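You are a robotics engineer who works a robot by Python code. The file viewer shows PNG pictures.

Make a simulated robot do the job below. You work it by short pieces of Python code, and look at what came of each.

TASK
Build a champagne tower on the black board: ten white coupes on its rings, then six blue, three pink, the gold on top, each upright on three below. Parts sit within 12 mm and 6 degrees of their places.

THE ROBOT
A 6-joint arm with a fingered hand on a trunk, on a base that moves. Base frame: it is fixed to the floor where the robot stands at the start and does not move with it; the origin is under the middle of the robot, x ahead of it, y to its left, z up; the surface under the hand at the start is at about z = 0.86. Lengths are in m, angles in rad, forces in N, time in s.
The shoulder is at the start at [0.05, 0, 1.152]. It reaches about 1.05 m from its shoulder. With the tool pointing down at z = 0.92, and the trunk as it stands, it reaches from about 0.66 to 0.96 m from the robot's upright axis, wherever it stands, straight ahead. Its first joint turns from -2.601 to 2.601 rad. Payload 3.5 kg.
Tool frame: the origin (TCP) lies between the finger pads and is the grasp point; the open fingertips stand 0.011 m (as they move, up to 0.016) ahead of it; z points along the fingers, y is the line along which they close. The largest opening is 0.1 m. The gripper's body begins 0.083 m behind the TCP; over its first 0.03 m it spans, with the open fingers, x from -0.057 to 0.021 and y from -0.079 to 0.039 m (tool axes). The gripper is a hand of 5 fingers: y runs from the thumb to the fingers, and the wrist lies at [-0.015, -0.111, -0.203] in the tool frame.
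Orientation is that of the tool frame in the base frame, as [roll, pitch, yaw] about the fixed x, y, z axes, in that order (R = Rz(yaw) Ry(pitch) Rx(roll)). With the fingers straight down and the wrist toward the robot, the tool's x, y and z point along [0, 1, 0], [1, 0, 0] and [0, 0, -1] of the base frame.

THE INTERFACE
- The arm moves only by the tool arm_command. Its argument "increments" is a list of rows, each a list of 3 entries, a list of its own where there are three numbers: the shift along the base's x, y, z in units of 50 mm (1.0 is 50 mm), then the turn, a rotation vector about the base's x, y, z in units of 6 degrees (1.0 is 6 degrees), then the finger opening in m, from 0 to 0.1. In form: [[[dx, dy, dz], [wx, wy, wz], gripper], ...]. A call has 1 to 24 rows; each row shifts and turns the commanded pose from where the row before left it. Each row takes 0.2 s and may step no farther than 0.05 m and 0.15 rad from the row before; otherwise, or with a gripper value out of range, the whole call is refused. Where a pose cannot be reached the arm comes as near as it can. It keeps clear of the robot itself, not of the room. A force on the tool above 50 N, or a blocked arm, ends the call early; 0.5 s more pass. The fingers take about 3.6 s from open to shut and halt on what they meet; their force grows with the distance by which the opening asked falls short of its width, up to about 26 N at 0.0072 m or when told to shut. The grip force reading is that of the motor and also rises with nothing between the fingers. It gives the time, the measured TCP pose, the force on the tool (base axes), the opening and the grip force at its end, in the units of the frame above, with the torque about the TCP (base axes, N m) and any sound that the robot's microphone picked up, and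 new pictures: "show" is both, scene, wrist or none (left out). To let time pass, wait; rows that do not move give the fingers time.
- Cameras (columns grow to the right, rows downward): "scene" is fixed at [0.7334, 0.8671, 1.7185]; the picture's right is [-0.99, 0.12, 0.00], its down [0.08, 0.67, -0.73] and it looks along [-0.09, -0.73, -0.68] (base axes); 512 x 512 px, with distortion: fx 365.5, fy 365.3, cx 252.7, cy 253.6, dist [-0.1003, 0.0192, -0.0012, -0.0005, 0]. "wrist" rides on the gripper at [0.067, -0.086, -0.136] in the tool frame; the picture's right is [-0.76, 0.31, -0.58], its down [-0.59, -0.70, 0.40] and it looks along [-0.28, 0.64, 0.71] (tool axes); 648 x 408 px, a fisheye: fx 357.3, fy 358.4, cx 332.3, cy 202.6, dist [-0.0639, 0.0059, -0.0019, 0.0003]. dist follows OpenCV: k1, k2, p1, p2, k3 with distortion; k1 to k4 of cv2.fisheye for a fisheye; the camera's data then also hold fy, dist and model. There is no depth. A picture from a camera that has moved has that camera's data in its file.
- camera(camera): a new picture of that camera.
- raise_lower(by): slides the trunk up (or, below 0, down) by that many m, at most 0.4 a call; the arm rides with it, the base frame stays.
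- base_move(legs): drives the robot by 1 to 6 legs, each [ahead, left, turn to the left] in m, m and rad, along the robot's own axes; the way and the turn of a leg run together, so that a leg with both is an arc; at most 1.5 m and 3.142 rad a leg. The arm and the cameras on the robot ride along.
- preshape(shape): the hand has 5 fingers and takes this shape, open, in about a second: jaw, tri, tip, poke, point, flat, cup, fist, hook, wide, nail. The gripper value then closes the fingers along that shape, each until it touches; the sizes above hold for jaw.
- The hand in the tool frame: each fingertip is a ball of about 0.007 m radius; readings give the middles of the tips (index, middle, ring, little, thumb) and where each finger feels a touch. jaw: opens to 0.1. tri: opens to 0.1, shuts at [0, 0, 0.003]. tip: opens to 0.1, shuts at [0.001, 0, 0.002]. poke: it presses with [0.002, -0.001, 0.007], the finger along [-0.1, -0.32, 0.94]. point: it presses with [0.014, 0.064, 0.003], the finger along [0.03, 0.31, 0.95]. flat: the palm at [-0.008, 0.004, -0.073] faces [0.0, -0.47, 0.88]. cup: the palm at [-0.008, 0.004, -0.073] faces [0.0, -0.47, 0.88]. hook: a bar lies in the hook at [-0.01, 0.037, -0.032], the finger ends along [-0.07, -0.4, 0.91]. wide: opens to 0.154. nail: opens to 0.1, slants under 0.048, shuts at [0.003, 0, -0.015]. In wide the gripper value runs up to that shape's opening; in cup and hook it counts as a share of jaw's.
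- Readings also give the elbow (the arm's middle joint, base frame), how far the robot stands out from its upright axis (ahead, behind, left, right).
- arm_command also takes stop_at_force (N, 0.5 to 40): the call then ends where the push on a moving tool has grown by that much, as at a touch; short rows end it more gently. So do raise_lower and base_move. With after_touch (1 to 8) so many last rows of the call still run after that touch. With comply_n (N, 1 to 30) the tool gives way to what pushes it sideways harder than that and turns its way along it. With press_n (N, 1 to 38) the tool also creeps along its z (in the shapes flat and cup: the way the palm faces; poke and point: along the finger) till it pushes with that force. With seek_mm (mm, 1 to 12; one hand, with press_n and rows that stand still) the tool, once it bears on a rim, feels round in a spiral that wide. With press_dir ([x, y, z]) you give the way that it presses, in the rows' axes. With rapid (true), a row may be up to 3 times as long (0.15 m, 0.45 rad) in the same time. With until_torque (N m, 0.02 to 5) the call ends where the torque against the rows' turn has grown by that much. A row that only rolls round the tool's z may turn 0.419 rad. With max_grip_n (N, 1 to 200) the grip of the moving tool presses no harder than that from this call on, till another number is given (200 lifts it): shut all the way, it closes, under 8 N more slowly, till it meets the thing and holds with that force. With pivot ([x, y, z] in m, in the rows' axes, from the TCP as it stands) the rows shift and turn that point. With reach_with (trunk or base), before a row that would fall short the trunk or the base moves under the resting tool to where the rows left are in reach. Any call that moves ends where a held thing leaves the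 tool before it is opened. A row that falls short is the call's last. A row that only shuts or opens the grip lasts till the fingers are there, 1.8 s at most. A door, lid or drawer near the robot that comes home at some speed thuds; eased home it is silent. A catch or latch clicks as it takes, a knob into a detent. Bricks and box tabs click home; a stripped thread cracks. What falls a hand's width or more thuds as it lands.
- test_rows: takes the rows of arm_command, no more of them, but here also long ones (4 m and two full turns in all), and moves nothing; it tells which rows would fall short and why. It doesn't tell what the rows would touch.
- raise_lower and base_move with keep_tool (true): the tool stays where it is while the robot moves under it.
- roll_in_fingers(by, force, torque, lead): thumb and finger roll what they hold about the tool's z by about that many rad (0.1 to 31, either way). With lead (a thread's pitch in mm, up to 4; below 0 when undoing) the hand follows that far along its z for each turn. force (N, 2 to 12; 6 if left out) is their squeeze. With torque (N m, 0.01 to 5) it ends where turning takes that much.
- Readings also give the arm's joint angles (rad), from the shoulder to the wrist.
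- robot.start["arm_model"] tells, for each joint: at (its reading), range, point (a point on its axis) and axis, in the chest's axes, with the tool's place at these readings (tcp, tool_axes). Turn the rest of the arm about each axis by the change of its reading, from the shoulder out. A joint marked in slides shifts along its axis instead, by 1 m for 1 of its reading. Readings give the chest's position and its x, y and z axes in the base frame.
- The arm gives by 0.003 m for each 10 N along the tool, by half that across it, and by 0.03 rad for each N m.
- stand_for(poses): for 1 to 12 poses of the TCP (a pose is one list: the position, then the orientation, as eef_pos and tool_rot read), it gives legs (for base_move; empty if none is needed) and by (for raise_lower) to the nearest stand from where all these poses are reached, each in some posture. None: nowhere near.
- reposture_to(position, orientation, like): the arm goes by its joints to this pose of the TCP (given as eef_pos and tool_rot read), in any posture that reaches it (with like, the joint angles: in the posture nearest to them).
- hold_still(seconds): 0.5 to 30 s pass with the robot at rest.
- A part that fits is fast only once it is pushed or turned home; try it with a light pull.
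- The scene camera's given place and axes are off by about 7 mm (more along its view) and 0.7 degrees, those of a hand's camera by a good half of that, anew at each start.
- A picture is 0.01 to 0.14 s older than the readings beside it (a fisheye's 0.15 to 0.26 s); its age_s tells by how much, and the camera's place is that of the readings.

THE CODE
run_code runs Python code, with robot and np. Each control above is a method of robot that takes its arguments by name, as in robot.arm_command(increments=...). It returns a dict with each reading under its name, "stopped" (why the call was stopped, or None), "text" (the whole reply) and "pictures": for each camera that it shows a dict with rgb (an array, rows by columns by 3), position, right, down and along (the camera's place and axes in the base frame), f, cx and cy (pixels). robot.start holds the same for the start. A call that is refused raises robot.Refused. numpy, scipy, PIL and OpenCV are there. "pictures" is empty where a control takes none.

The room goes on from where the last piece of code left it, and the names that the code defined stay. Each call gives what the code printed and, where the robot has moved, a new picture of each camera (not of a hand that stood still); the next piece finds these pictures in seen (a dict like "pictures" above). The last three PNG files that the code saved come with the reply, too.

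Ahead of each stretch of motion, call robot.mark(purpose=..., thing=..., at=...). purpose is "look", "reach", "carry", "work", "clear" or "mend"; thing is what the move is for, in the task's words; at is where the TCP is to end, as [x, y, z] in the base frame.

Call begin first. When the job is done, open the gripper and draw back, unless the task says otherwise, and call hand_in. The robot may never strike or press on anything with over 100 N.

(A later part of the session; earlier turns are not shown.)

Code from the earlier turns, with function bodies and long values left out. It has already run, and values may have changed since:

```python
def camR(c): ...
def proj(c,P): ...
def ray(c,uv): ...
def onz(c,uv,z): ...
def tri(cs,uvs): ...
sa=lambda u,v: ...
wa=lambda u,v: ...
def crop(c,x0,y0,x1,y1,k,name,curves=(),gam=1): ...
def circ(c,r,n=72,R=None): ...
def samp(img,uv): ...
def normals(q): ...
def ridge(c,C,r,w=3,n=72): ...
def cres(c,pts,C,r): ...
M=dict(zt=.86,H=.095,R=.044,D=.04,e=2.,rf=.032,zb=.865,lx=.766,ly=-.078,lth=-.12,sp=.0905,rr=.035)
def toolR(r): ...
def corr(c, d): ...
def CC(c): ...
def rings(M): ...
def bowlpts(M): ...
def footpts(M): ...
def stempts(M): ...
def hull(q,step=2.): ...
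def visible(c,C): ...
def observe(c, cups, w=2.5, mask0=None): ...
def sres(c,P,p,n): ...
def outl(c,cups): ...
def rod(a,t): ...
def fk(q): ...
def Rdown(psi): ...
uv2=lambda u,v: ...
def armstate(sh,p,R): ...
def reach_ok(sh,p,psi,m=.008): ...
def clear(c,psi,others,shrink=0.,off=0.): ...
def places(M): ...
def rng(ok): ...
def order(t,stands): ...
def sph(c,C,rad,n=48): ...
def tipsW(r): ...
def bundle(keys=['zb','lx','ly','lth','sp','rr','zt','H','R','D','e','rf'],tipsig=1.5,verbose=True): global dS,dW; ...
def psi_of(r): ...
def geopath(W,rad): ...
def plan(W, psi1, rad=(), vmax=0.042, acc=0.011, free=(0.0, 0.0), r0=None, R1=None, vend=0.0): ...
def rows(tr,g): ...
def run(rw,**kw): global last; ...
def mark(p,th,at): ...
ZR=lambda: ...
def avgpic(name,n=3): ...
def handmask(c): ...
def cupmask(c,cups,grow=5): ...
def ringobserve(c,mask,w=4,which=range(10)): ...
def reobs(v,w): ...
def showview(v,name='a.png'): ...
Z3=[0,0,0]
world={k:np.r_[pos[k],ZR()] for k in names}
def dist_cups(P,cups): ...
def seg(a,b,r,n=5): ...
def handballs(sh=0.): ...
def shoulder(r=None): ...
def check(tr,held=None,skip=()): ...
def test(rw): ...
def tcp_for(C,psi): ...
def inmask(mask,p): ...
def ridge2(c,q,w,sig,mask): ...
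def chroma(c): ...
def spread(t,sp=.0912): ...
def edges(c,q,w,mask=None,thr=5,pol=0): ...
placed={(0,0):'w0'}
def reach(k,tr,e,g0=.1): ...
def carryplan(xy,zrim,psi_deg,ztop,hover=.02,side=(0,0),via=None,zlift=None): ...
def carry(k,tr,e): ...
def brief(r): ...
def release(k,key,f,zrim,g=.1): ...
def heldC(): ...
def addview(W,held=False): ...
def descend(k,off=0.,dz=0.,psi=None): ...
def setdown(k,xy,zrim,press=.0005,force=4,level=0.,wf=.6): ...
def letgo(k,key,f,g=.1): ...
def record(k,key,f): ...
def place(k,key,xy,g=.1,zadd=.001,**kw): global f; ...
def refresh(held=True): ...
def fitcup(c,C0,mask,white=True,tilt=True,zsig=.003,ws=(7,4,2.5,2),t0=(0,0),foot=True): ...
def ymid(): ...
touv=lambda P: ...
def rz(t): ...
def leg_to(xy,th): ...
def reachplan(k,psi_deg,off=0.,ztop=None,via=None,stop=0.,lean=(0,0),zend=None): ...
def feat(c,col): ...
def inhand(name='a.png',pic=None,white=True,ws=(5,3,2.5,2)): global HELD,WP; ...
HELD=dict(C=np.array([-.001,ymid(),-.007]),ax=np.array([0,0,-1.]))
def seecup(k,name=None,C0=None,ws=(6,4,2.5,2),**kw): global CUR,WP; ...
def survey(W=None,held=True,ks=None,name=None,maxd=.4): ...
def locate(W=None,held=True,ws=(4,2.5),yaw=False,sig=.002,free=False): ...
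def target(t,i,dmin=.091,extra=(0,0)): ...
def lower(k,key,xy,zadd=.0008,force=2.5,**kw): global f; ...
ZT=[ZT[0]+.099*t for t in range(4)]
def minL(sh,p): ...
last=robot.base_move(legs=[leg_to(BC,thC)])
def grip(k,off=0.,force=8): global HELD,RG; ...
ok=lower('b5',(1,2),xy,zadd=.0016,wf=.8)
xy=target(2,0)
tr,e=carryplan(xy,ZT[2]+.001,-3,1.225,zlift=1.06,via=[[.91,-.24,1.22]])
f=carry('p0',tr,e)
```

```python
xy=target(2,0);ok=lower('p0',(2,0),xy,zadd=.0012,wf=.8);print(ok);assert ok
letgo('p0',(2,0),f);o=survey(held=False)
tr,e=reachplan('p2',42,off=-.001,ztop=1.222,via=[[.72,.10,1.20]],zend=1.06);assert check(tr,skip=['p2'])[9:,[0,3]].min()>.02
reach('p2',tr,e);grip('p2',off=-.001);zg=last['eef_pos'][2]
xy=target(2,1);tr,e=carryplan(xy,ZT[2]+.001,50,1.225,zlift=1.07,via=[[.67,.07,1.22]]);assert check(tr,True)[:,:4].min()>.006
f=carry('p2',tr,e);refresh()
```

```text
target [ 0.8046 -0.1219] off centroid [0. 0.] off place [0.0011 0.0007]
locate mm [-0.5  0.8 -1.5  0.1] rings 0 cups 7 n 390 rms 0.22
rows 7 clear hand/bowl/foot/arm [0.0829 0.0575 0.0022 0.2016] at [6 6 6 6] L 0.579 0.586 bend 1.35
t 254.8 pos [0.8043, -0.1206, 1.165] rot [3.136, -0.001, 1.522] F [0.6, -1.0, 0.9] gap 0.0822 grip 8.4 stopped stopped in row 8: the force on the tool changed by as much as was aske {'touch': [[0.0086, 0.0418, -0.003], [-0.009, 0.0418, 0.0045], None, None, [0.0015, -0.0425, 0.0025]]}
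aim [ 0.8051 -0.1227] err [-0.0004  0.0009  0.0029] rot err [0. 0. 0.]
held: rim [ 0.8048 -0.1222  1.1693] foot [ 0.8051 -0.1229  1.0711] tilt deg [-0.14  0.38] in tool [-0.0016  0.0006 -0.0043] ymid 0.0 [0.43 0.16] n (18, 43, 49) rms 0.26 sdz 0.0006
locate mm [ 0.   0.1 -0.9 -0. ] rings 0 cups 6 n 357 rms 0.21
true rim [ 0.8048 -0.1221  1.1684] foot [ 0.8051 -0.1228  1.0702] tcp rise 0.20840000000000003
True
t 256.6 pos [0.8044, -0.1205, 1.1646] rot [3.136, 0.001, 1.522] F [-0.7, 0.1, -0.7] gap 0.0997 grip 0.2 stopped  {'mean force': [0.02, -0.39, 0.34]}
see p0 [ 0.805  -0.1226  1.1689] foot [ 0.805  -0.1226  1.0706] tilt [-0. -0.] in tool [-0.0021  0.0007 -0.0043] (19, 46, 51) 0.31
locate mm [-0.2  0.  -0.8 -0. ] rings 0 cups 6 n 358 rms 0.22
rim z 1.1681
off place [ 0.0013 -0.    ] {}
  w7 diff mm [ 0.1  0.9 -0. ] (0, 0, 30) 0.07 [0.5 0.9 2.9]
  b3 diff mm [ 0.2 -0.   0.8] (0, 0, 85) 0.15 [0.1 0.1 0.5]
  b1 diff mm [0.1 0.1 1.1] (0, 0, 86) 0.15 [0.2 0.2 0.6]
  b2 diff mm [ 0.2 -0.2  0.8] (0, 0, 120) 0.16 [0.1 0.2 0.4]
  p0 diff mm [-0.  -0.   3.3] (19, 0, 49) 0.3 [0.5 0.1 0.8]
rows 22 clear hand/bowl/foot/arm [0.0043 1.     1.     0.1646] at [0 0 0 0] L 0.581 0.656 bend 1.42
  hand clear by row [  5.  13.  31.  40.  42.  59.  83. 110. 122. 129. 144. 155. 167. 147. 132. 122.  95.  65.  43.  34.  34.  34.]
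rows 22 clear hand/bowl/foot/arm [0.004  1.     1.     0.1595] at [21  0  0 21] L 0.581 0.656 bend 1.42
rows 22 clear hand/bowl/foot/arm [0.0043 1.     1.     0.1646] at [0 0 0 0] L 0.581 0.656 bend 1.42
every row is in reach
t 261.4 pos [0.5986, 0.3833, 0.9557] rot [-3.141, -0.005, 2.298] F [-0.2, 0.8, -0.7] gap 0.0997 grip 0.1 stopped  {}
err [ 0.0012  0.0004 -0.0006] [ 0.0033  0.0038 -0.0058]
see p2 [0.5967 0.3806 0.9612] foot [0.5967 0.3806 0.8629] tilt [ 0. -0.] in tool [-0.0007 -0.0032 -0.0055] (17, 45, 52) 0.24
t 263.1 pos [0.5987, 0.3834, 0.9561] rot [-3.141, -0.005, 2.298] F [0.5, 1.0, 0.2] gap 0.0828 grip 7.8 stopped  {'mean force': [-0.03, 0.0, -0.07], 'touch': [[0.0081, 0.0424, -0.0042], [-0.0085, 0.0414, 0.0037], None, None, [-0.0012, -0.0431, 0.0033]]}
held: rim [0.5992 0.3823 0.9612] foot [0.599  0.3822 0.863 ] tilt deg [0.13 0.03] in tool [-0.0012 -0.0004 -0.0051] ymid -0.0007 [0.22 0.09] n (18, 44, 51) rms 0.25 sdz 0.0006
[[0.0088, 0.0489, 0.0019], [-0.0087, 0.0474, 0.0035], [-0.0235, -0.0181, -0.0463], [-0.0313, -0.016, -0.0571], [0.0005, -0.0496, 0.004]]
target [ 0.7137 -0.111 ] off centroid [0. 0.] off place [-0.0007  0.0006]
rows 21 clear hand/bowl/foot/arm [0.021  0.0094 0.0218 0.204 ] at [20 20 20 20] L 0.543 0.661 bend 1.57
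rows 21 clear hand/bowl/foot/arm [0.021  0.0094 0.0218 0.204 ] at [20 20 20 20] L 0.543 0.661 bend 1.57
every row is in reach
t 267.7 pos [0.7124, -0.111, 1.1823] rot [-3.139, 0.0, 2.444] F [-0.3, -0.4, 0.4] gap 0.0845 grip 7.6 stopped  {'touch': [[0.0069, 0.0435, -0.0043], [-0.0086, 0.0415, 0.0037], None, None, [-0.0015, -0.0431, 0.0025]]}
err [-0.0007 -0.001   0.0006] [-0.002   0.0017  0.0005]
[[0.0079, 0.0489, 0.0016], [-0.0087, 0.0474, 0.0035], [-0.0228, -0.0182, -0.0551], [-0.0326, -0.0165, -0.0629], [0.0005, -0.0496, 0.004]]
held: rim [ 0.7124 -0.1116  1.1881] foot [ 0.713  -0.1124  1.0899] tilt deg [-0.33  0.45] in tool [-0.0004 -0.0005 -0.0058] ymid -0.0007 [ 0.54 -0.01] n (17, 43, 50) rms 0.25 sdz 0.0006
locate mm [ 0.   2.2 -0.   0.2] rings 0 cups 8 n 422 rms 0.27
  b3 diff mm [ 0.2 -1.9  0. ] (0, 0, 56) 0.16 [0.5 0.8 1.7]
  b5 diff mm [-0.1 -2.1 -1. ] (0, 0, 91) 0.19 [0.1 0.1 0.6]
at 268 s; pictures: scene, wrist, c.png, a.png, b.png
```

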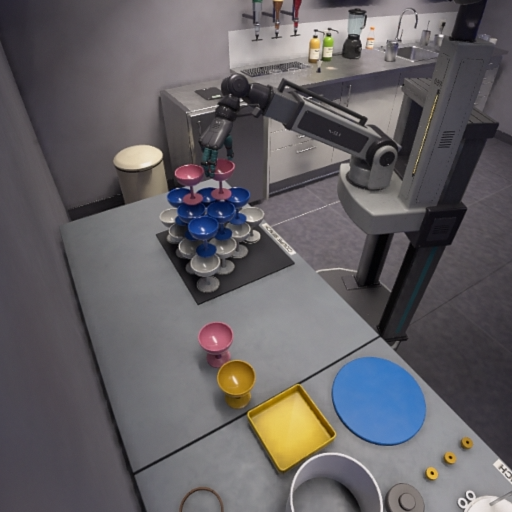

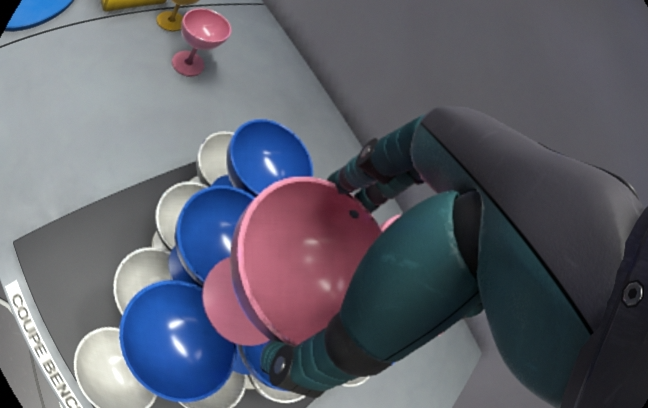

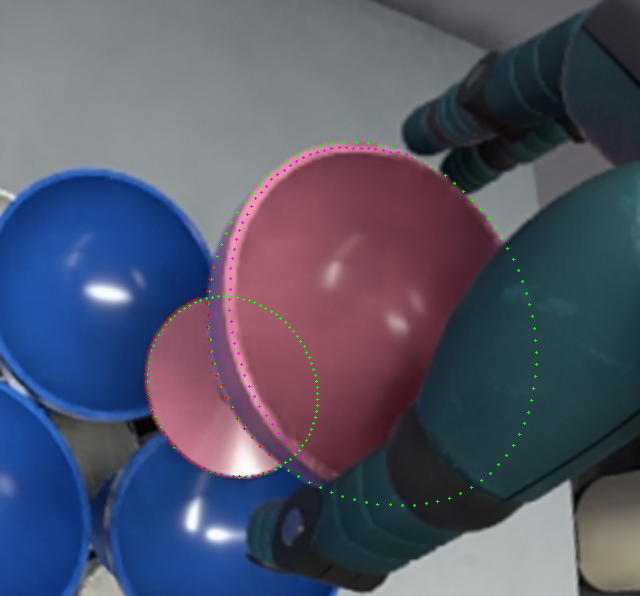

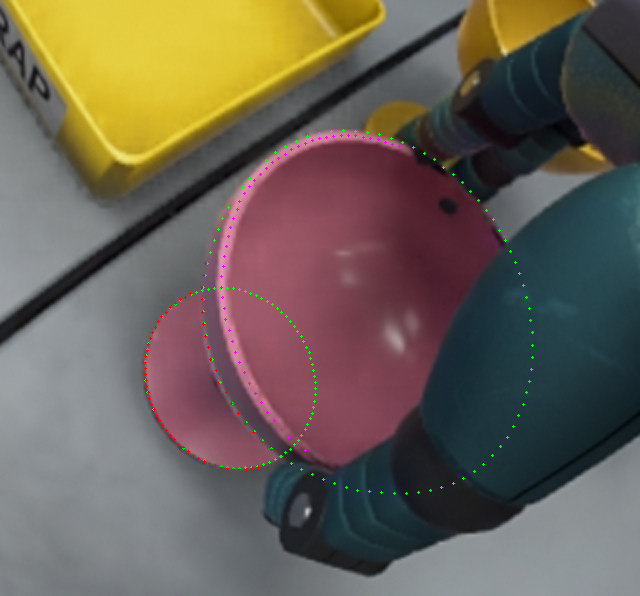

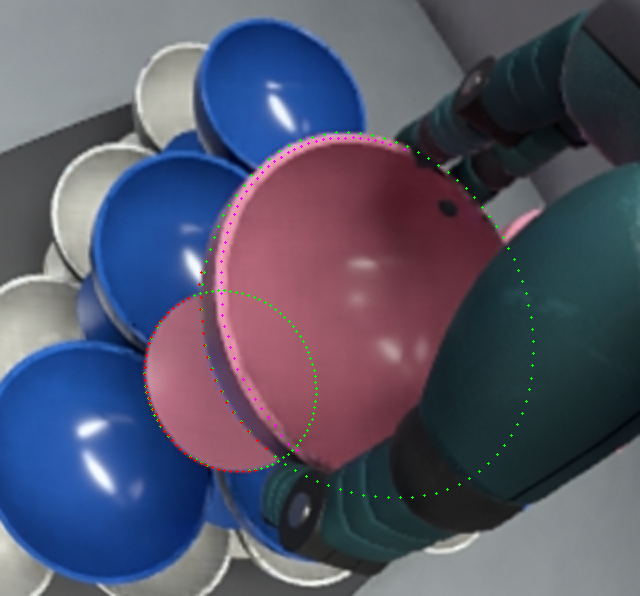

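```python
ZT[2]=1.1670;ZT[3]=1.2668;world['p0'][2]=ZT[2]
xy=target(2,1);ok=lower('p2',(2,1),xy,zadd=.0016,wf=.8);print(ok);assert ok
letgo('p2',(2,1),f);o=survey(held=False)
tr,e=reachplan('p1',28,off=-.001,ztop=1.222,via=[[.74,.10,1.20]],zend=1.06);assert check(tr,skip=['p1'])[9:,[0,3]].min()>.02
reach('p1',tr,e);grip('p1',off=-.001);zg=last['eef_pos'][2];og=survey(ks=['g'])
xy=target(2,2);tr,e=carryplan(xy,ZT[2]+.001,0,1.225,zlift=1.07,via=[[.765,.16,1.22]]);assert check(tr,True)[:,:4].min()>.006
f=carry('p1',tr,e);refresh()
```

```text
target [ 0.7137 -0.111 ] off centroid [0. 0.] off place [-0.0007  0.0006]
locate mm [-0.   2.2 -0.   0.2] rings 0 cups 8 n 421 rms 0.27
rows 7 clear hand/bowl/foot/arm [0.0117 0.0052 0.0031 0.1869] at [6 6 6 6] L 0.535 0.543 bend 1.53
t 270.0 pos [0.7128, -0.1113, 1.1629] rot [-3.139, 0.0, 2.444] F [0.8, 1.0, -0.7] gap 0.0845 grip 7.5 stopped stopped in row 9: the force on the tool changed by as much as was aske {'mean force': [0.5, -0.07, 2.22], 'touch': [[0.0072, 0.0433, -0.0047], [-0.0075, 0.0418, 0.0045], None, None, [-0.0009, -0.0434, 0.0035]]}
aim [ 0.7137 -0.1132] err [-0.0005  0.0007  0.0006] rot err [0. 0. 0.]
held: rim [ 0.7142 -0.1114  1.1703] foot [ 0.7138 -0.1113  1.0721] tilt deg [ 0.25 -0.05] in tool [-0.0011  0.0008 -0.0074] ymid -0.0007 [-0.22 -0.03] n (18, 45, 49) rms 0.27 sdz 0.0006
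locate mm [ 0.   0.6 -3.2 -0.6] rings 0 cups 7 n 417 rms 0.3
true rim [ 0.7142 -0.1108  1.1672] foot [ 0.7138 -0.1107  1.069 ] tcp rise 0.2068000000000001
True
t 271.7 pos [0.7128, -0.1113, 1.1627] rot [-3.137, 0.0, 2.444] F [-0.3, -0.3, 0.3] gap 0.0996 grip 0.2 stopped  {'mean force': [0.04, -0.01, -0.07]}
see p2 [ 0.7139 -0.1118  1.1709] foot [ 0.7139 -0.1118  1.0727] tilt [ 0. -0.] in tool [-0.0012  0.0003 -0.0082] (19, 47, 50) 0.3
locate mm [-0.   0.7 -3.1 -0.6] rings 0 cups 7 n 418 rms 0.31
rim z 1.1678
off place [-0.0005  0.0006] {'p0': 0.0916}
  w6 diff mm [ 0.  -0.2  0.7] (0, 0, 44) 0.14 [0.3 0.8 2.7]
  w9 diff mm [-0.3 -1.3  1.2] (0, 0, 46) 0.12 [0.3 0.2 2.2]
  w7 diff mm [0.2 1.5 0.3] (0, 0, 48) 0.14 [0.6 1.3 2.6]
  b3 diff mm [ 0.2 -0.2  2.7] (4, 0, 56) 0.23 [0.5 0.8 1.5]
  b2 diff mm [1.  1.  1.2] (7, 0, 93) 0.19 [0.5 0.6 0.7]
  b5 diff mm [ 0.2 -0.8  2.5] (0, 0, 90) 0.2 [0.1 0.1 0.5]
  p2 diff mm [ 0.4 -0.4  3.4] (20, 0, 50) 0.31 [0.4 0.4 0.8]
rows 20 clear hand/bowl/foot/arm [0.0036 1.     1.     0.1573] at [0 0 0 0] L 0.536 0.726 bend 1.56
  hand clear by row [  4.  11.  28.  38.  37.  37.  60.  94. 120. 118. 124. 141. 166. 157. 123.  93.  75.  69.  68.  69.]
rows 20 clear hand/bowl/foot/arm [0.0036 1.     1.     0.1573] at [0 0 0 0] L 0.536 0.726 bend 1.56
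rows 20 clear hand/bowl/foot/arm [0.0036 1.     1.     0.1573] at [0 0 0 0] L 0.536 0.726 bend 1.56
every row is in reach
t 276.1 pos [0.7653, 0.3302, 0.9565] rot [3.137, 0.003, 2.06] F [-0.6, -1.0, 0.3] gap 0.0996 grip 0.1 stopped  {}
err [ 0.0011 -0.001   0.0002] [-0.0005 -0.0055  0.0005]
see p1 [0.763  0.3313 0.9592] foot [0.763  0.3313 0.861 ] tilt [ 0. -0.] in tool [ 0.002  -0.0015 -0.0027] (10, 45, 54) 0.24
t 277.8 pos [0.7653, 0.3301, 0.9567] rot [3.138, 0.003, 2.06] F [0.0, -0.1, -0.3] gap 0.0759 grip 7.7 stopped  {'mean force': [-0.08, 0.18, 0.11], 'touch': [[0.0082, 0.0432, -0.0036], [-0.0097, 0.0418, 0.0037], None, None, [-0.0003, -0.0418, 0.0033]]}
held: rim [0.7659 0.3329 0.9605] foot [0.7656 0.333  0.8623] tilt deg [ 0.13 -0.05] in tool [ 0.0022  0.0018 -0.0038] ymid 0.0007 [-0.28  0.29] n (11, 45, 50) rms 0.23 sdz 0.0006
[[0.0091, 0.0511, 0.0014], [-0.0092, 0.0476, 0.0042], [-0.0228, -0.0187, -0.0458], [-0.031, -0.0173, -0.0556], [0.0004, -0.0479, 0.0032]]
  g diff mm [-0.7  0.4 -1.4] (23, 53, 114) 0.24 [0.1 0.1 0.2]
target [ 0.769  -0.0361] off centroid [0. 0.] off place [0.0006 0.0038]
rows 18 clear hand/bowl/foot/arm [0.0237 0.0105 0.023  0.1558] at [17 17 17 17] L 0.578 0.729 bend 1.44
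rows 18 clear hand/bowl/foot/arm [0.0237 0.0105 0.023  0.1558] at [17 17 17 17] L 0.578 0.729 bend 1.44
every row is in reach
t 281.9 pos [0.7658, -0.0378, 1.1833] rot [-3.139, -0.001, 1.574] F [0.9, 0.0, -0.9] gap 0.0754 grip 8.0 stopped  {'touch': [[0.0073, 0.0441, -0.0036], [-0.0083, 0.0415, 0.0041], None, None, [-0.001, -0.0418, 0.0033]]}
err [-0.0014  0.0005 -0.0009] [0.001  0.0026 0.0032]
[[0.0091, 0.0511, 0.0014], [-0.0092, 0.0476, 0.0042], [-0.0227, -0.0187, -0.0551], [-0.0323, -0.0173, -0.0633], [-0.0005, -0.0477, 0.003]]
held: rim [ 0.767  -0.0363  1.1887] foot [ 0.7658 -0.034   1.0905] tilt deg [ 0.69 -1.33] in tool [ 0.0015  0.0011 -0.0054] ymid 0.0008 [-1.27  0.54] n (16, 47, 50) rms 0.26 sdz 0.0006
locate mm [ 0.3  0.2 -0.8  0.2] rings 0 cups 5 n 249 rms 0.35
  b3 diff mm [-0.5 -0.3  0.2] (0, 0, 32) 0.22 [0.4 0.4 2.8]
  b2 diff mm [-0.2 -0.6  0.4] (0, 0, 86) 0.14 [0.3 0.2 0.7]
at 282 s; pictures: scene, wrist, c.png, a.png, b.png
```

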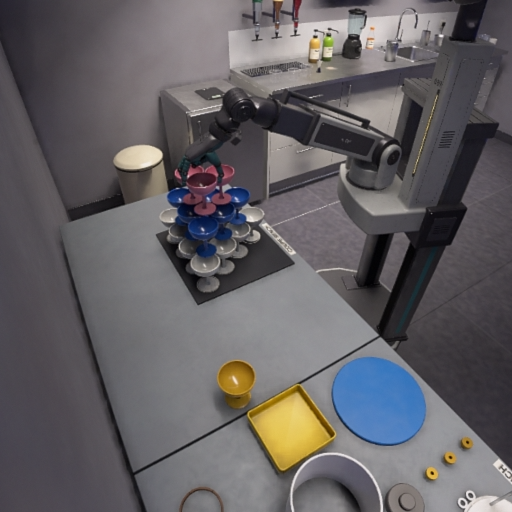

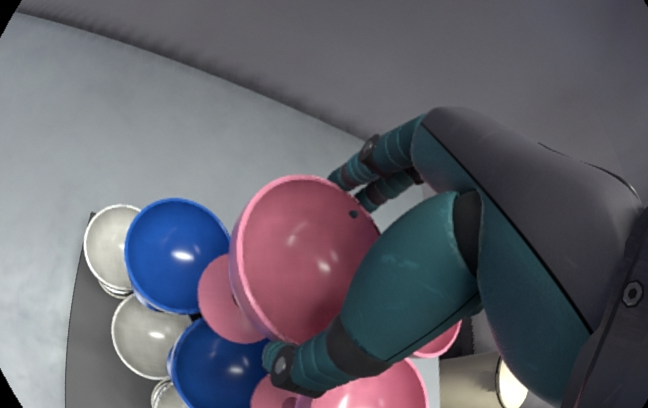

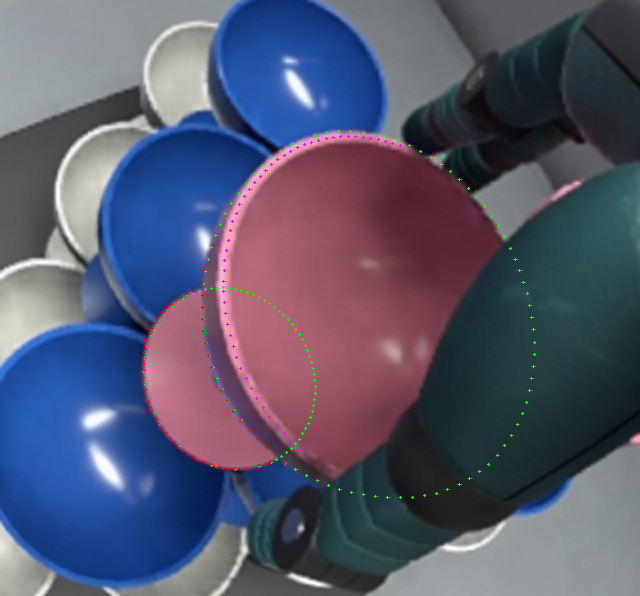

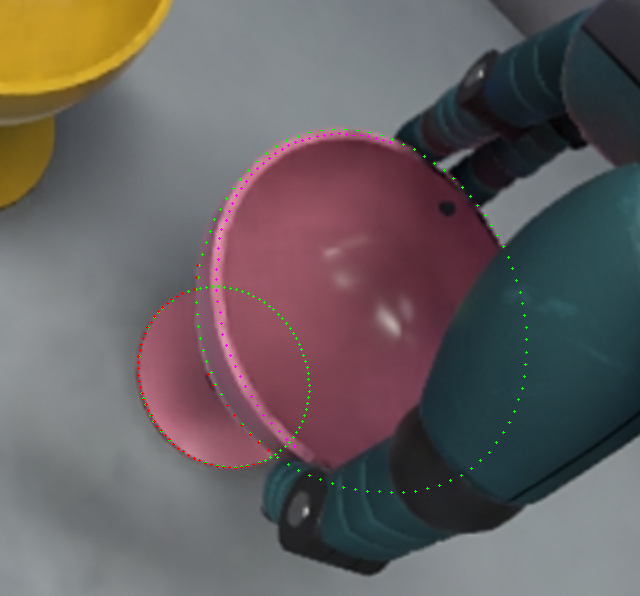

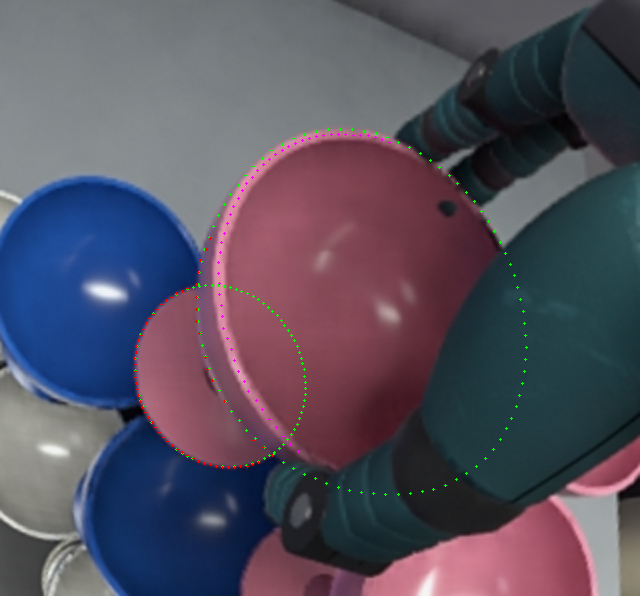

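```python
xy=target(2,2);ok=lower('p1',(2,2),xy,zadd=.002,wf=.55);print(ok);assert ok
letgo('p1',(2,2),f);o=survey(held=False)
tr,e=reachplan('g',42,off=-.001,ztop=1.222,via=[[.75,.14,1.205]],zend=1.06);assert check(tr,skip=['g'])[9:,[0,3]].min()>.02
reach('g',tr,e);grip('g',off=-.001);zg=last['eef_pos'][2]
xy=target(3,0);tr,e=carryplan(xy,ZT[3]+.001,12,1.322,zlift=1.06,via=[[.75,.10,1.315]]);assert check(tr,True)[:,:4].min()>.015
f=carry('g',tr,e);refresh()
```

```text
target [ 0.769  -0.0362] off centroid [0. 0.] off place [0.0006 0.0037]
locate mm [ 0.4  0.2 -0.8  0.2] rings 0 cups 5 n 249 rms 0.32
rows 7 clear hand/bowl/foot/arm [0.0126 0.0052 0.0039 0.14  ] at [6 6 6 6] L 0.571 0.577 bend 1.39
t 283.9 pos [0.768, -0.038, 1.164] rot [-3.141, -0.001, 1.576] F [-0.3, 0.5, 1.0] gap 0.0847 grip 8.2 stopped  {'mean force': [0.09, 0.14, 0.5], 'touch': [[0.0079, 0.0443, -0.0046], [-0.0087, 0.0412, 0.0045], None, None, [0.0005, -0.0426, 0.0026]]}
aim [ 0.7687 -0.0364] err [-0.0002  0.0012  0.0005] rot err [ 0.    -0.002  0.002]
held: rim [ 0.7693 -0.036   1.1693] foot [ 0.769  -0.035   1.0711] tilt deg [ 0.18 -0.62] in tool [ 0.002   0.0013 -0.0053] ymid 0.0007 [-0.57  0.14] n (13, 46, 50) rms 0.22 sdz 0.0005
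locate mm [ 0.1 -0.9 -0.9  0.1] rings 0 cups 4 n 229 rms 0.34
true rim [ 0.7694 -0.0369  1.1684] foot [ 0.7691 -0.0358  1.0702] tcp rise 0.20729999999999993
True
t 285.6 pos [0.768, -0.038, 1.1638] rot [-3.139, -0.001, 1.576] F [-0.6, -0.2, 0.5] gap 0.0995 grip 0.1 stopped  {'mean force': [-0.11, -0.04, 0.28]}
see p1 [ 0.7689 -0.0357  1.1689] foot [ 0.7689 -0.0357  1.0707] tilt [ 0. -0.] in tool [ 0.0023  0.0009 -0.0051] (13, 45, 50) 0.32
locate mm [ 0.2 -0.8 -1.1  0.1] rings 0 cups 5 n 237 rms 0.34
rim z 1.1678
off place [0.0007 0.0034] {'p0': 0.0932, 'p2': 0.0928}
  w7 diff mm [-0.2  1.6 -0.1] (0, 0, 55) 0.16 [0.2 0.2 2.2]
  w8 diff mm [0.4 1.4 0.9] (0, 0, 67) 0.13 [0.4 0.5 1.6]
  b3 diff mm [-0.1  0.6  0.2] (0, 0, 27) 0.22 [0.5 0.5 2.9]
  b2 diff mm [-0.2  0.6  1. ] (0, 0, 83) 0.15 [0.2 0.2 0.6]
  p1 diff mm [-0.1  0.7  1.8] (14, 0, 50) 0.28 [0.5 0.1 0.9]
rows 21 clear hand/bowl/foot/arm [0.003  1.     1.     0.1419] at [0 0 0 0] L 0.572 0.782 bend 1.44
  hand clear by row [  3.  11.  29.  40.  46.  62.  79. 104. 135. 170. 189. 215. 243. 263. 286. 302. 297. 287. 279. 275. 274.]
rows 21 clear hand/bowl/foot/arm [0.003  1.     1.     0.1419] at [0 0 0 0] L 0.572 0.782 bend 1.44
rows 21 clear hand/bowl/foot/arm [0.003  1.     1.     0.1419] at [0 0 0 0] L 0.572 0.782 bend 1.44
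every row is in reach
t 290.3 pos [0.7233, 0.4487, 0.9563] rot [3.137, 0.002, 2.301] F [1.0, -0.6, -0.9] gap 0.0995 grip 0.2 stopped  {}
err [ 0.0008 -0.0011 -0.    ] [ 0.0016 -0.0048 -0.0028]
see g [0.722  0.4489 0.9599] foot [0.722  0.4489 0.8616] tilt [-0. -0.] in tool [ 0.001  -0.0008 -0.0036] (18, 46, 53) 0.28
t 292.0 pos [0.7233, 0.4487, 0.9565] rot [3.137, 0.002, 2.301] F [-0.4, 0.2, -0.5] gap 0.0835 grip 7.9 stopped  {'mean force': [0.22, -0.04, 0.05], 'touch': [[0.0094, 0.0448, -0.0036], [-0.0076, 0.0433, 0.0037], None, None, [0.0004, -0.0421, 0.0029]]}
held: rim [0.7235 0.4505 0.9613] foot [0.7232 0.4503 0.8631] tilt deg [0.18 0.14] in tool [ 0.0012  0.0014 -0.0048] ymid 0.0015 [-0.13  0.49] n (14, 46, 51) rms 0.24 sdz 0.0005
[[0.009, 0.051, 0.0019], [-0.0096, 0.049, 0.0044], [-0.0231, -0.0174, -0.0458], [-0.0319, -0.0168, -0.0549], [0.0003, -0.047, 0.0025]]
target [ 0.7626 -0.0901] off centroid [0. 0.] off place [0.0005 0.0013]
rows 23 clear hand/bowl/foot/arm [0.1039 0.0778 0.0226 0.2255] at [22 22 22 22] L 0.605 0.784 bend 1.55
rows 23 clear hand/bowl/foot/arm [0.1039 0.0778 0.0226 0.2255] at [22 22 22 22] L 0.605 0.784 bend 1.55
every row is in reach
t 297.0 pos [0.7596, -0.0914, 1.2827] rot [-3.141, -0.001, 1.781] F [0.9, -0.5, -1.2] gap 0.084 grip 8.1 stopped  {'touch': [[0.0094, 0.0441, -0.0033], [-0.0074, 0.042, 0.0036], None, None, [0.0001, -0.0428, 0.0034]]}
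err [-0.0019  0.0002 -0.0003] [0.0009 0.0008 0.0008]
[[0.0089, 0.0498, 0.0023], [-0.0096, 0.049, 0.0044], [-0.0237, -0.0187, -0.0558], [-0.0322, -0.0165, -0.063], [0.0003, -0.047, 0.0025]]
held: rim [ 0.7611 -0.0889  1.2884] foot [ 0.761  -0.0902  1.1901] tilt deg [0.06 0.76] in tool [ 0.0022  0.002  -0.0057] ymid 0.0012 [0.79 0.18] n (17, 44, 50) rms 0.25 sdz 0.0005
locate mm [ 0.   0.4 -1.1  0. ] rings 0 cups 8 n 394 rms 0.28
  p2 diff mm [ 0.2 -0.2 -0.9] (0, 0, 37) 0.17 [0.4 0.3 2.6]
  p1 diff mm [ 0.3 -0.3  0.5] (0, 0, 79) 0.16 [0.3 0.2 0.8]
at 297 s; pictures: scene, wrist, c.png, a.png, b.png
```

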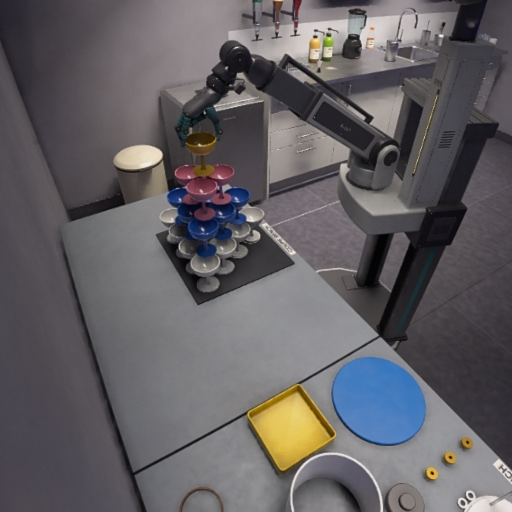

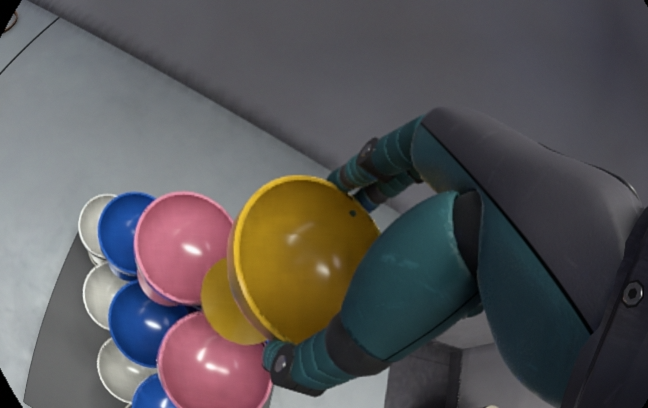

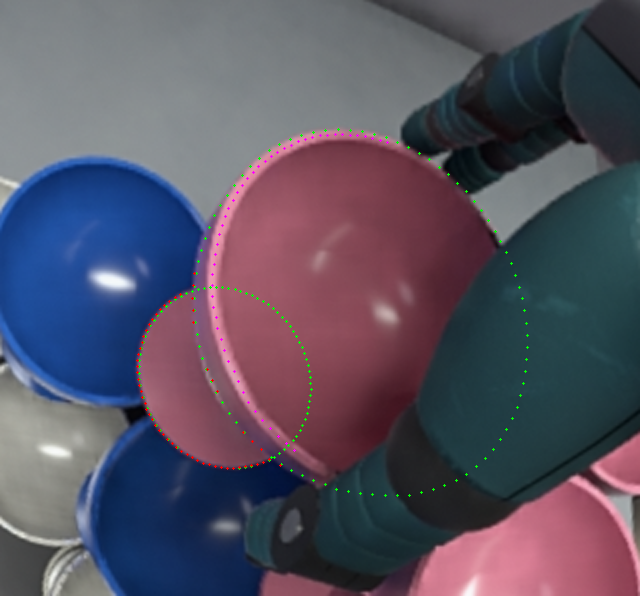

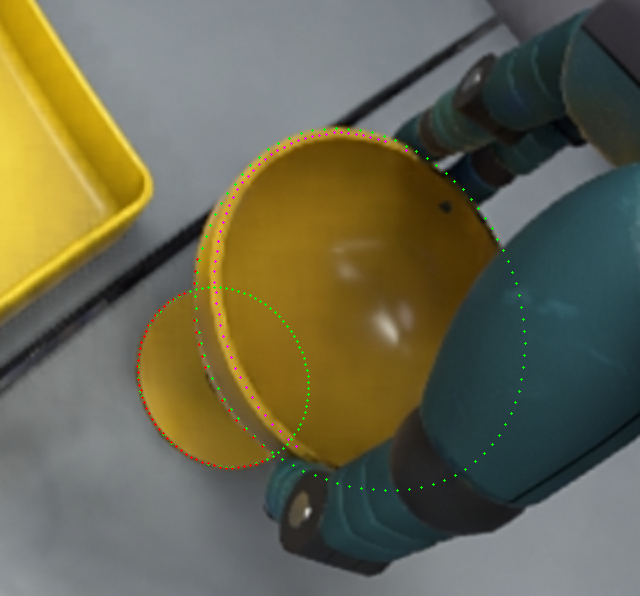

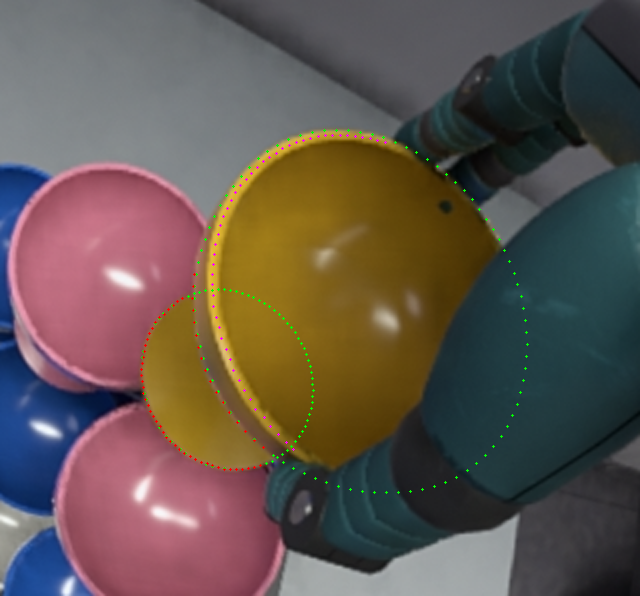

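```python
xy=target(3,0);ok=lower('g',(3,0),xy,zadd=.0016,wf=.8);print(ok);assert ok
letgo('g',(3,0),f)
p=np.array(last['eef_pos']);e=np.array([.71,-.33,1.335])
tr=plan([[p[0],p[1],1.328],e],np.radians(10),[(.045,.05)],free=(.025,0));assert check(tr)[9:,0].min()>.02
rw=rows(tr,.1);assert test(rw);mark('clear','gold coupe',e);run(rw)
last=robot.hold_still(seconds=2);brief(last)
WP=avgpic('wrist');d=locate(held=False);o=survey(held=False,maxd=.8)
S=avgpic('scene');PL=places(M)
nom=[np.r_[PL[t][i],ZT[t]] for (t,i) in placed]
crop(S,140,120,300,300,6,'a.png',[proj(CC(S),circ(C,.0435,30)) for C in nom])
crop(WP,0,0,400,408,3,'b.png')
for (t,i),k in sorted(placed.items()): print(t,i,k,'mm off',round(1000*np.linalg.norm(world[k][:2]-PL[t][i]),1))
```

```text
target [ 0.7627 -0.09  ] off centroid [0. 0.] off place [0.0006 0.0013]
locate mm [ 0.1  0.4 -0.8  0. ] rings 0 cups 8 n 393 rms 0.27
rows 7 clear hand/bowl/foot/arm [0.0835 0.0584 0.0031 0.2128] at [6 6 6 6] L 0.594 0.603 bend 1.51
t 299.2 pos [0.7624, -0.0919, 1.2647] rot [3.14, -0.001, 1.779] F [0.3, 0.2, 1.0] gap 0.0824 grip 8.0 stopped stopped in row 8: the force on the tool changed by as much as was aske {'touch': [[0.0093, 0.0442, -0.0024], [-0.0076, 0.0434, 0.004], None, None, [-0.0009, -0.0429, 0.0032]]}
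aim [ 0.7626 -0.0905] err [0.0012 0.0001 0.0021] rot err [ 0.0005 -0.0021 -0.002 ]
held: rim [ 0.7633 -0.0909  1.2704] foot [ 0.7632 -0.0925  1.1722] tilt deg [0.04 0.96] in tool [ 0.0008  0.0011 -0.0057] ymid 0.0013 [0.99 0.32] n (18, 45, 50) rms 0.24 sdz 0.0005
locate mm [-0.5  0.9 -2.3 -0.1] rings 0 cups 8 n 383 rms 0.29
true rim [ 0.7628 -0.09    1.2681] foot [ 0.7627 -0.0916  1.1699] tcp rise 0.3081999999999999
True
t 300.9 pos [0.7624, -0.0919, 1.2645] rot [-3.141, -0.001, 1.779] F [-0.7, -0.6, 0.5] gap 0.0994 grip 0.0 stopped  {'mean force': [0.0, -0.03, 0.36]}
see g [ 0.7635 -0.0921  1.2695] foot [ 0.7635 -0.0921  1.1712] tilt [-0. -0.] in tool [-0.0004  0.001  -0.005 ] (19, 46, 52) 0.27
locate mm [-0.6  0.8 -2.3 -0.1] rings 0 cups 8 n 386 rms 0.28
rim z 1.2672
off place [0.0007 0.0002] {}
rows 12 clear hand/bowl/foot/arm [0.0037 1.     1.     0.1586] at [0 0 0 0] L 0.594 0.621 bend 1.67
every row is in reach
t 304.4 pos [0.7102, -0.3311, 1.3347] rot [3.141, 0.003, 1.75] F [0.4, 0.6, -0.5] gap 0.0994 grip 0.0 stopped  {}
t 306.4 pos [0.71, -0.3307, 1.335] rot [3.141, 0.003, 1.75] F [0.3, 0.8, -0.2] gap 0.0994 grip 0.0 stopped  {'mean force': [0.1, 0.05, -0.05]}
locate mm [-0.3  1.3 -1.   0.1] rings 0 cups 8 n 528 rms 0.26
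  w0 diff mm [-0.  -2.4  0.7] (0, 0, 60) 0.16 [1.6 0.4 2.7]
  w2 diff mm [ 0.  -2.   0.1] (0, 0, 51) 0.12 [1.1 0.4 2.8]
  w3 diff mm [-0.1 -2.3  0.4] (0, 0, 52) 0.16 [0.6 0.5 2.9]
  w9 diff mm [-0.5 -2.2 -0.3] (0, 0, 85) 0.14 [0.3 0.5 2. ]
  b0 diff mm [-0.2 -1.   0.8] (0, 0, 52) 0.18 [0.9 0.6 2.7]
  b4 diff mm [-0.4 -0.2 -0.2] (10, 0, 65) 0.22 [1.5 0.6 2.4]
  b5 diff mm [ 0.2 -0.3 -2.9] (0, 0, 90) 0.16 [0.2 0.5 1.5]
  p0 diff mm [ 0.5 -1.4  0.8] (13, 0, 82) 0.19 [0.9 0.5 1.3]
  p2 diff mm [ 0.4 -1.3  0.8] (13, 0, 90) 0.22 [0.3 0.6 1. ]
  p1 diff mm [ 0.7 -0.3 -0.1] (3, 0, 37) 0.15 [1.  2.5 2.8]
  g diff mm [ 1.  -0.5  0.4] (27, 0, 84) 0.26 [0.5 0.6 0.7]
0 0 w0 mm off 2.4
0 1 w2 mm off 1.0
0 2 w3 mm off 2.9
0 3 w9 mm off 4.8
0 4 w1 mm off 2.0
0 5 w5 mm off 3.2
0 6 w6 mm off 2.8
0 7 w4 mm off 3.8
0 8 w7 mm off 3.6
0 9 w8 mm off 3.6
1 0 b4 mm off 2.3
1 1 b0 mm off 1.8
1 2 b5 mm off 1.8
1 3 b1 mm off 3.5
1 4 b3 mm off 3.0
1 5 b2 mm off 5.0
2 0 p0 mm off 1.3
2 1 p2 mm off 0.7
2 2 p1 mm off 3.6
3 0 g mm off 0.7
at 306 s; pictures: scene, wrist, c.png, a.png, b.png
```

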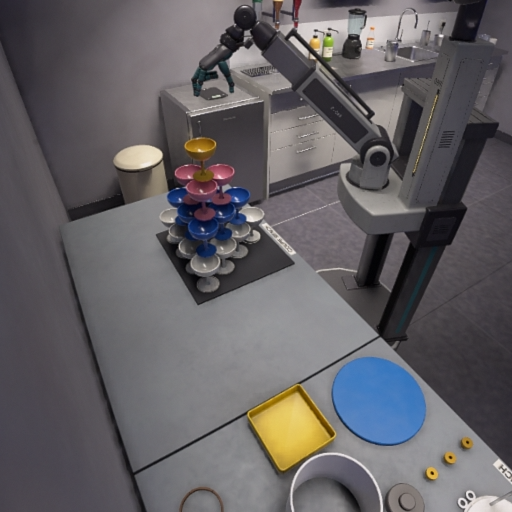

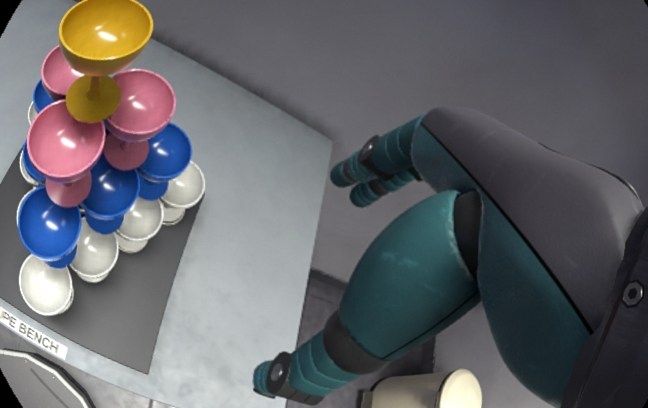

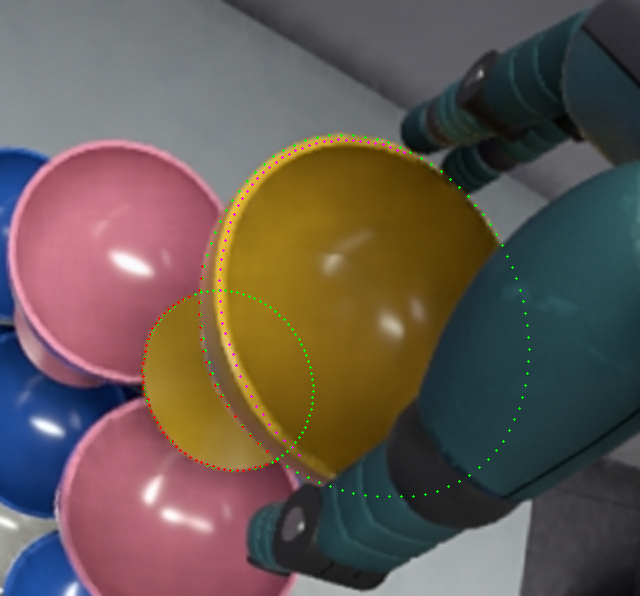

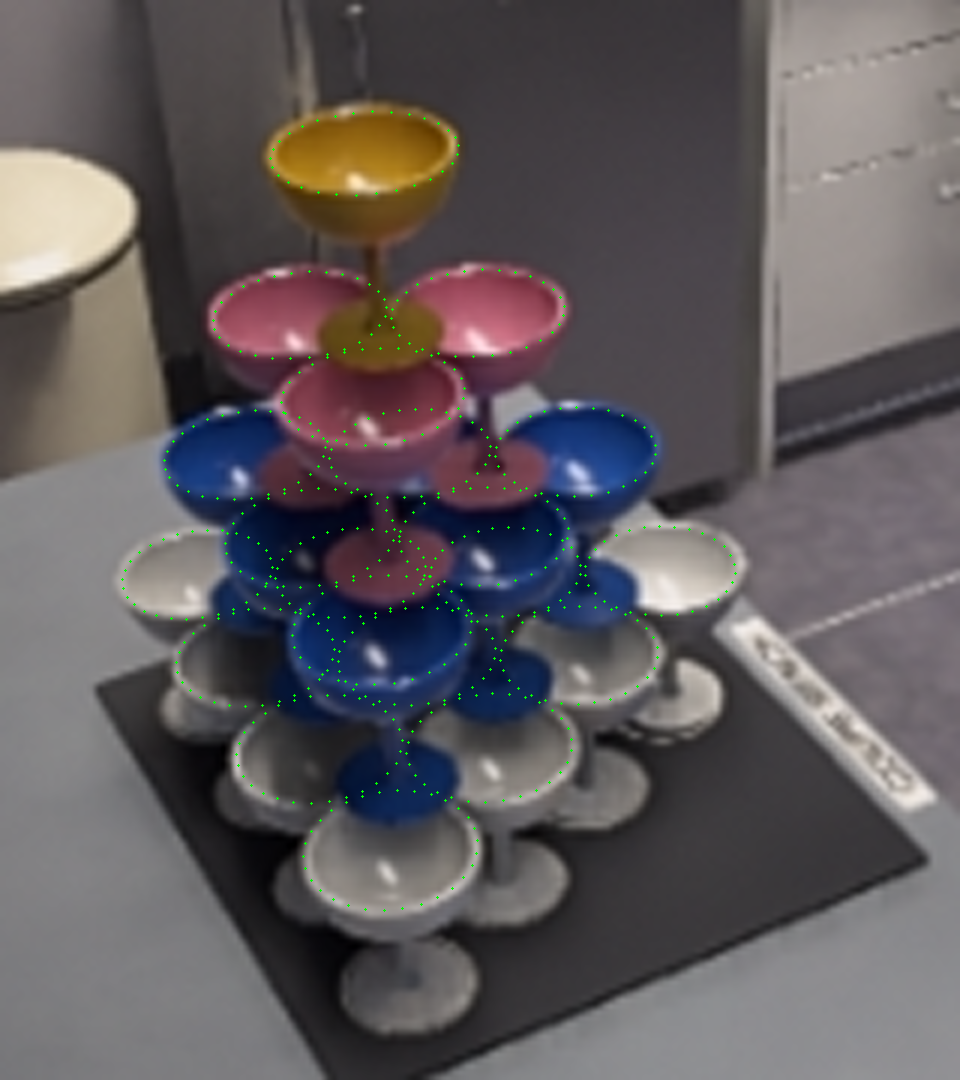

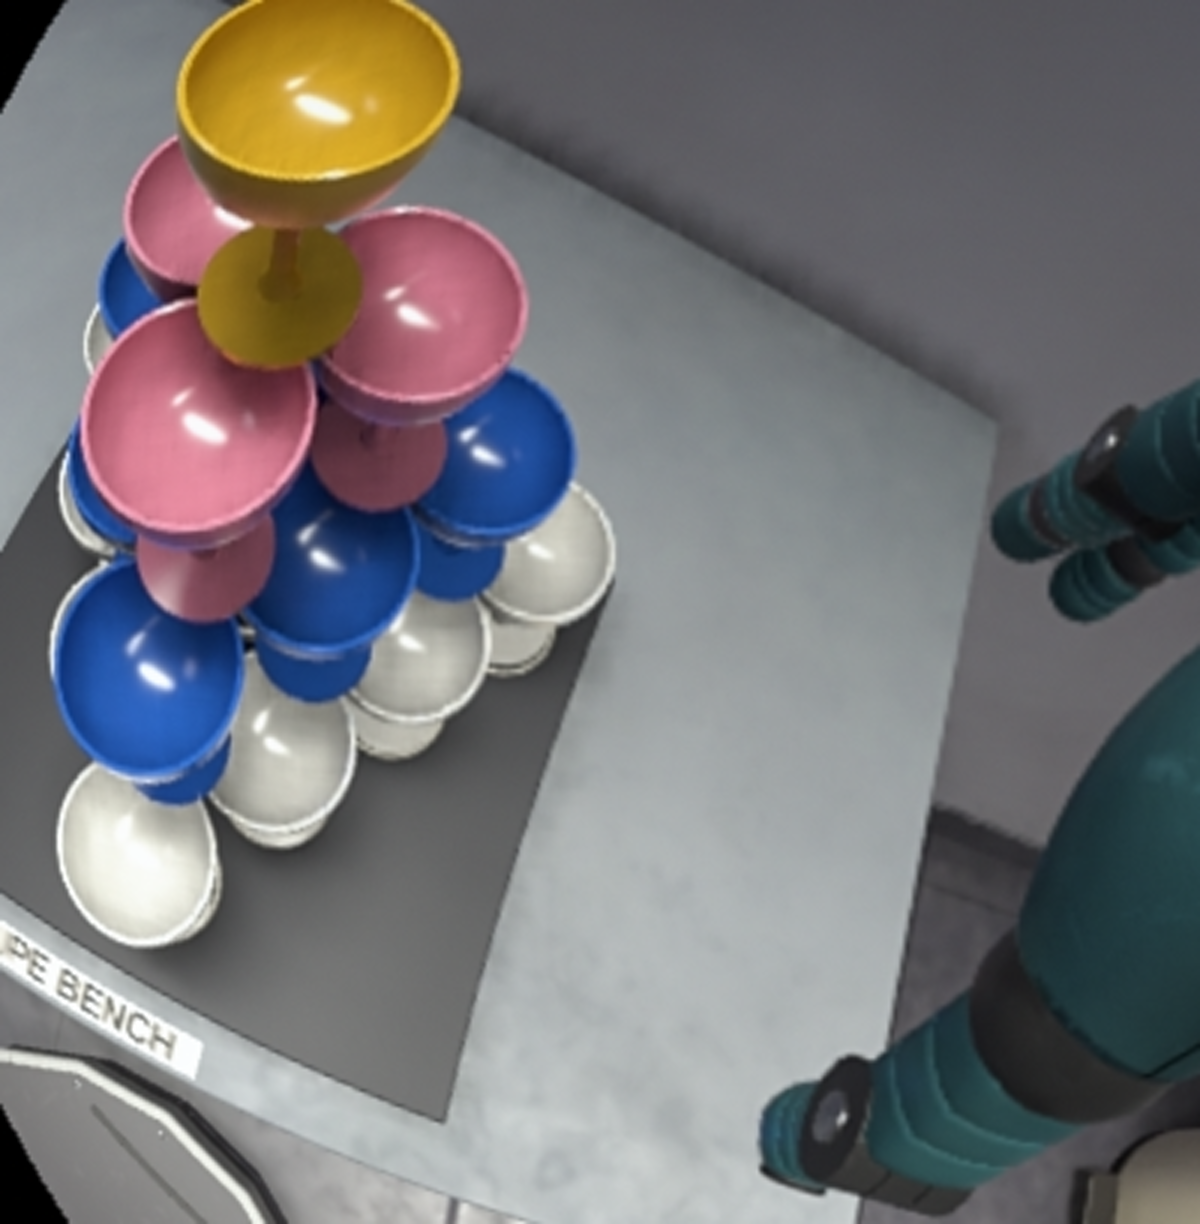

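Request:
hand_in()

```text
Handed in.
```

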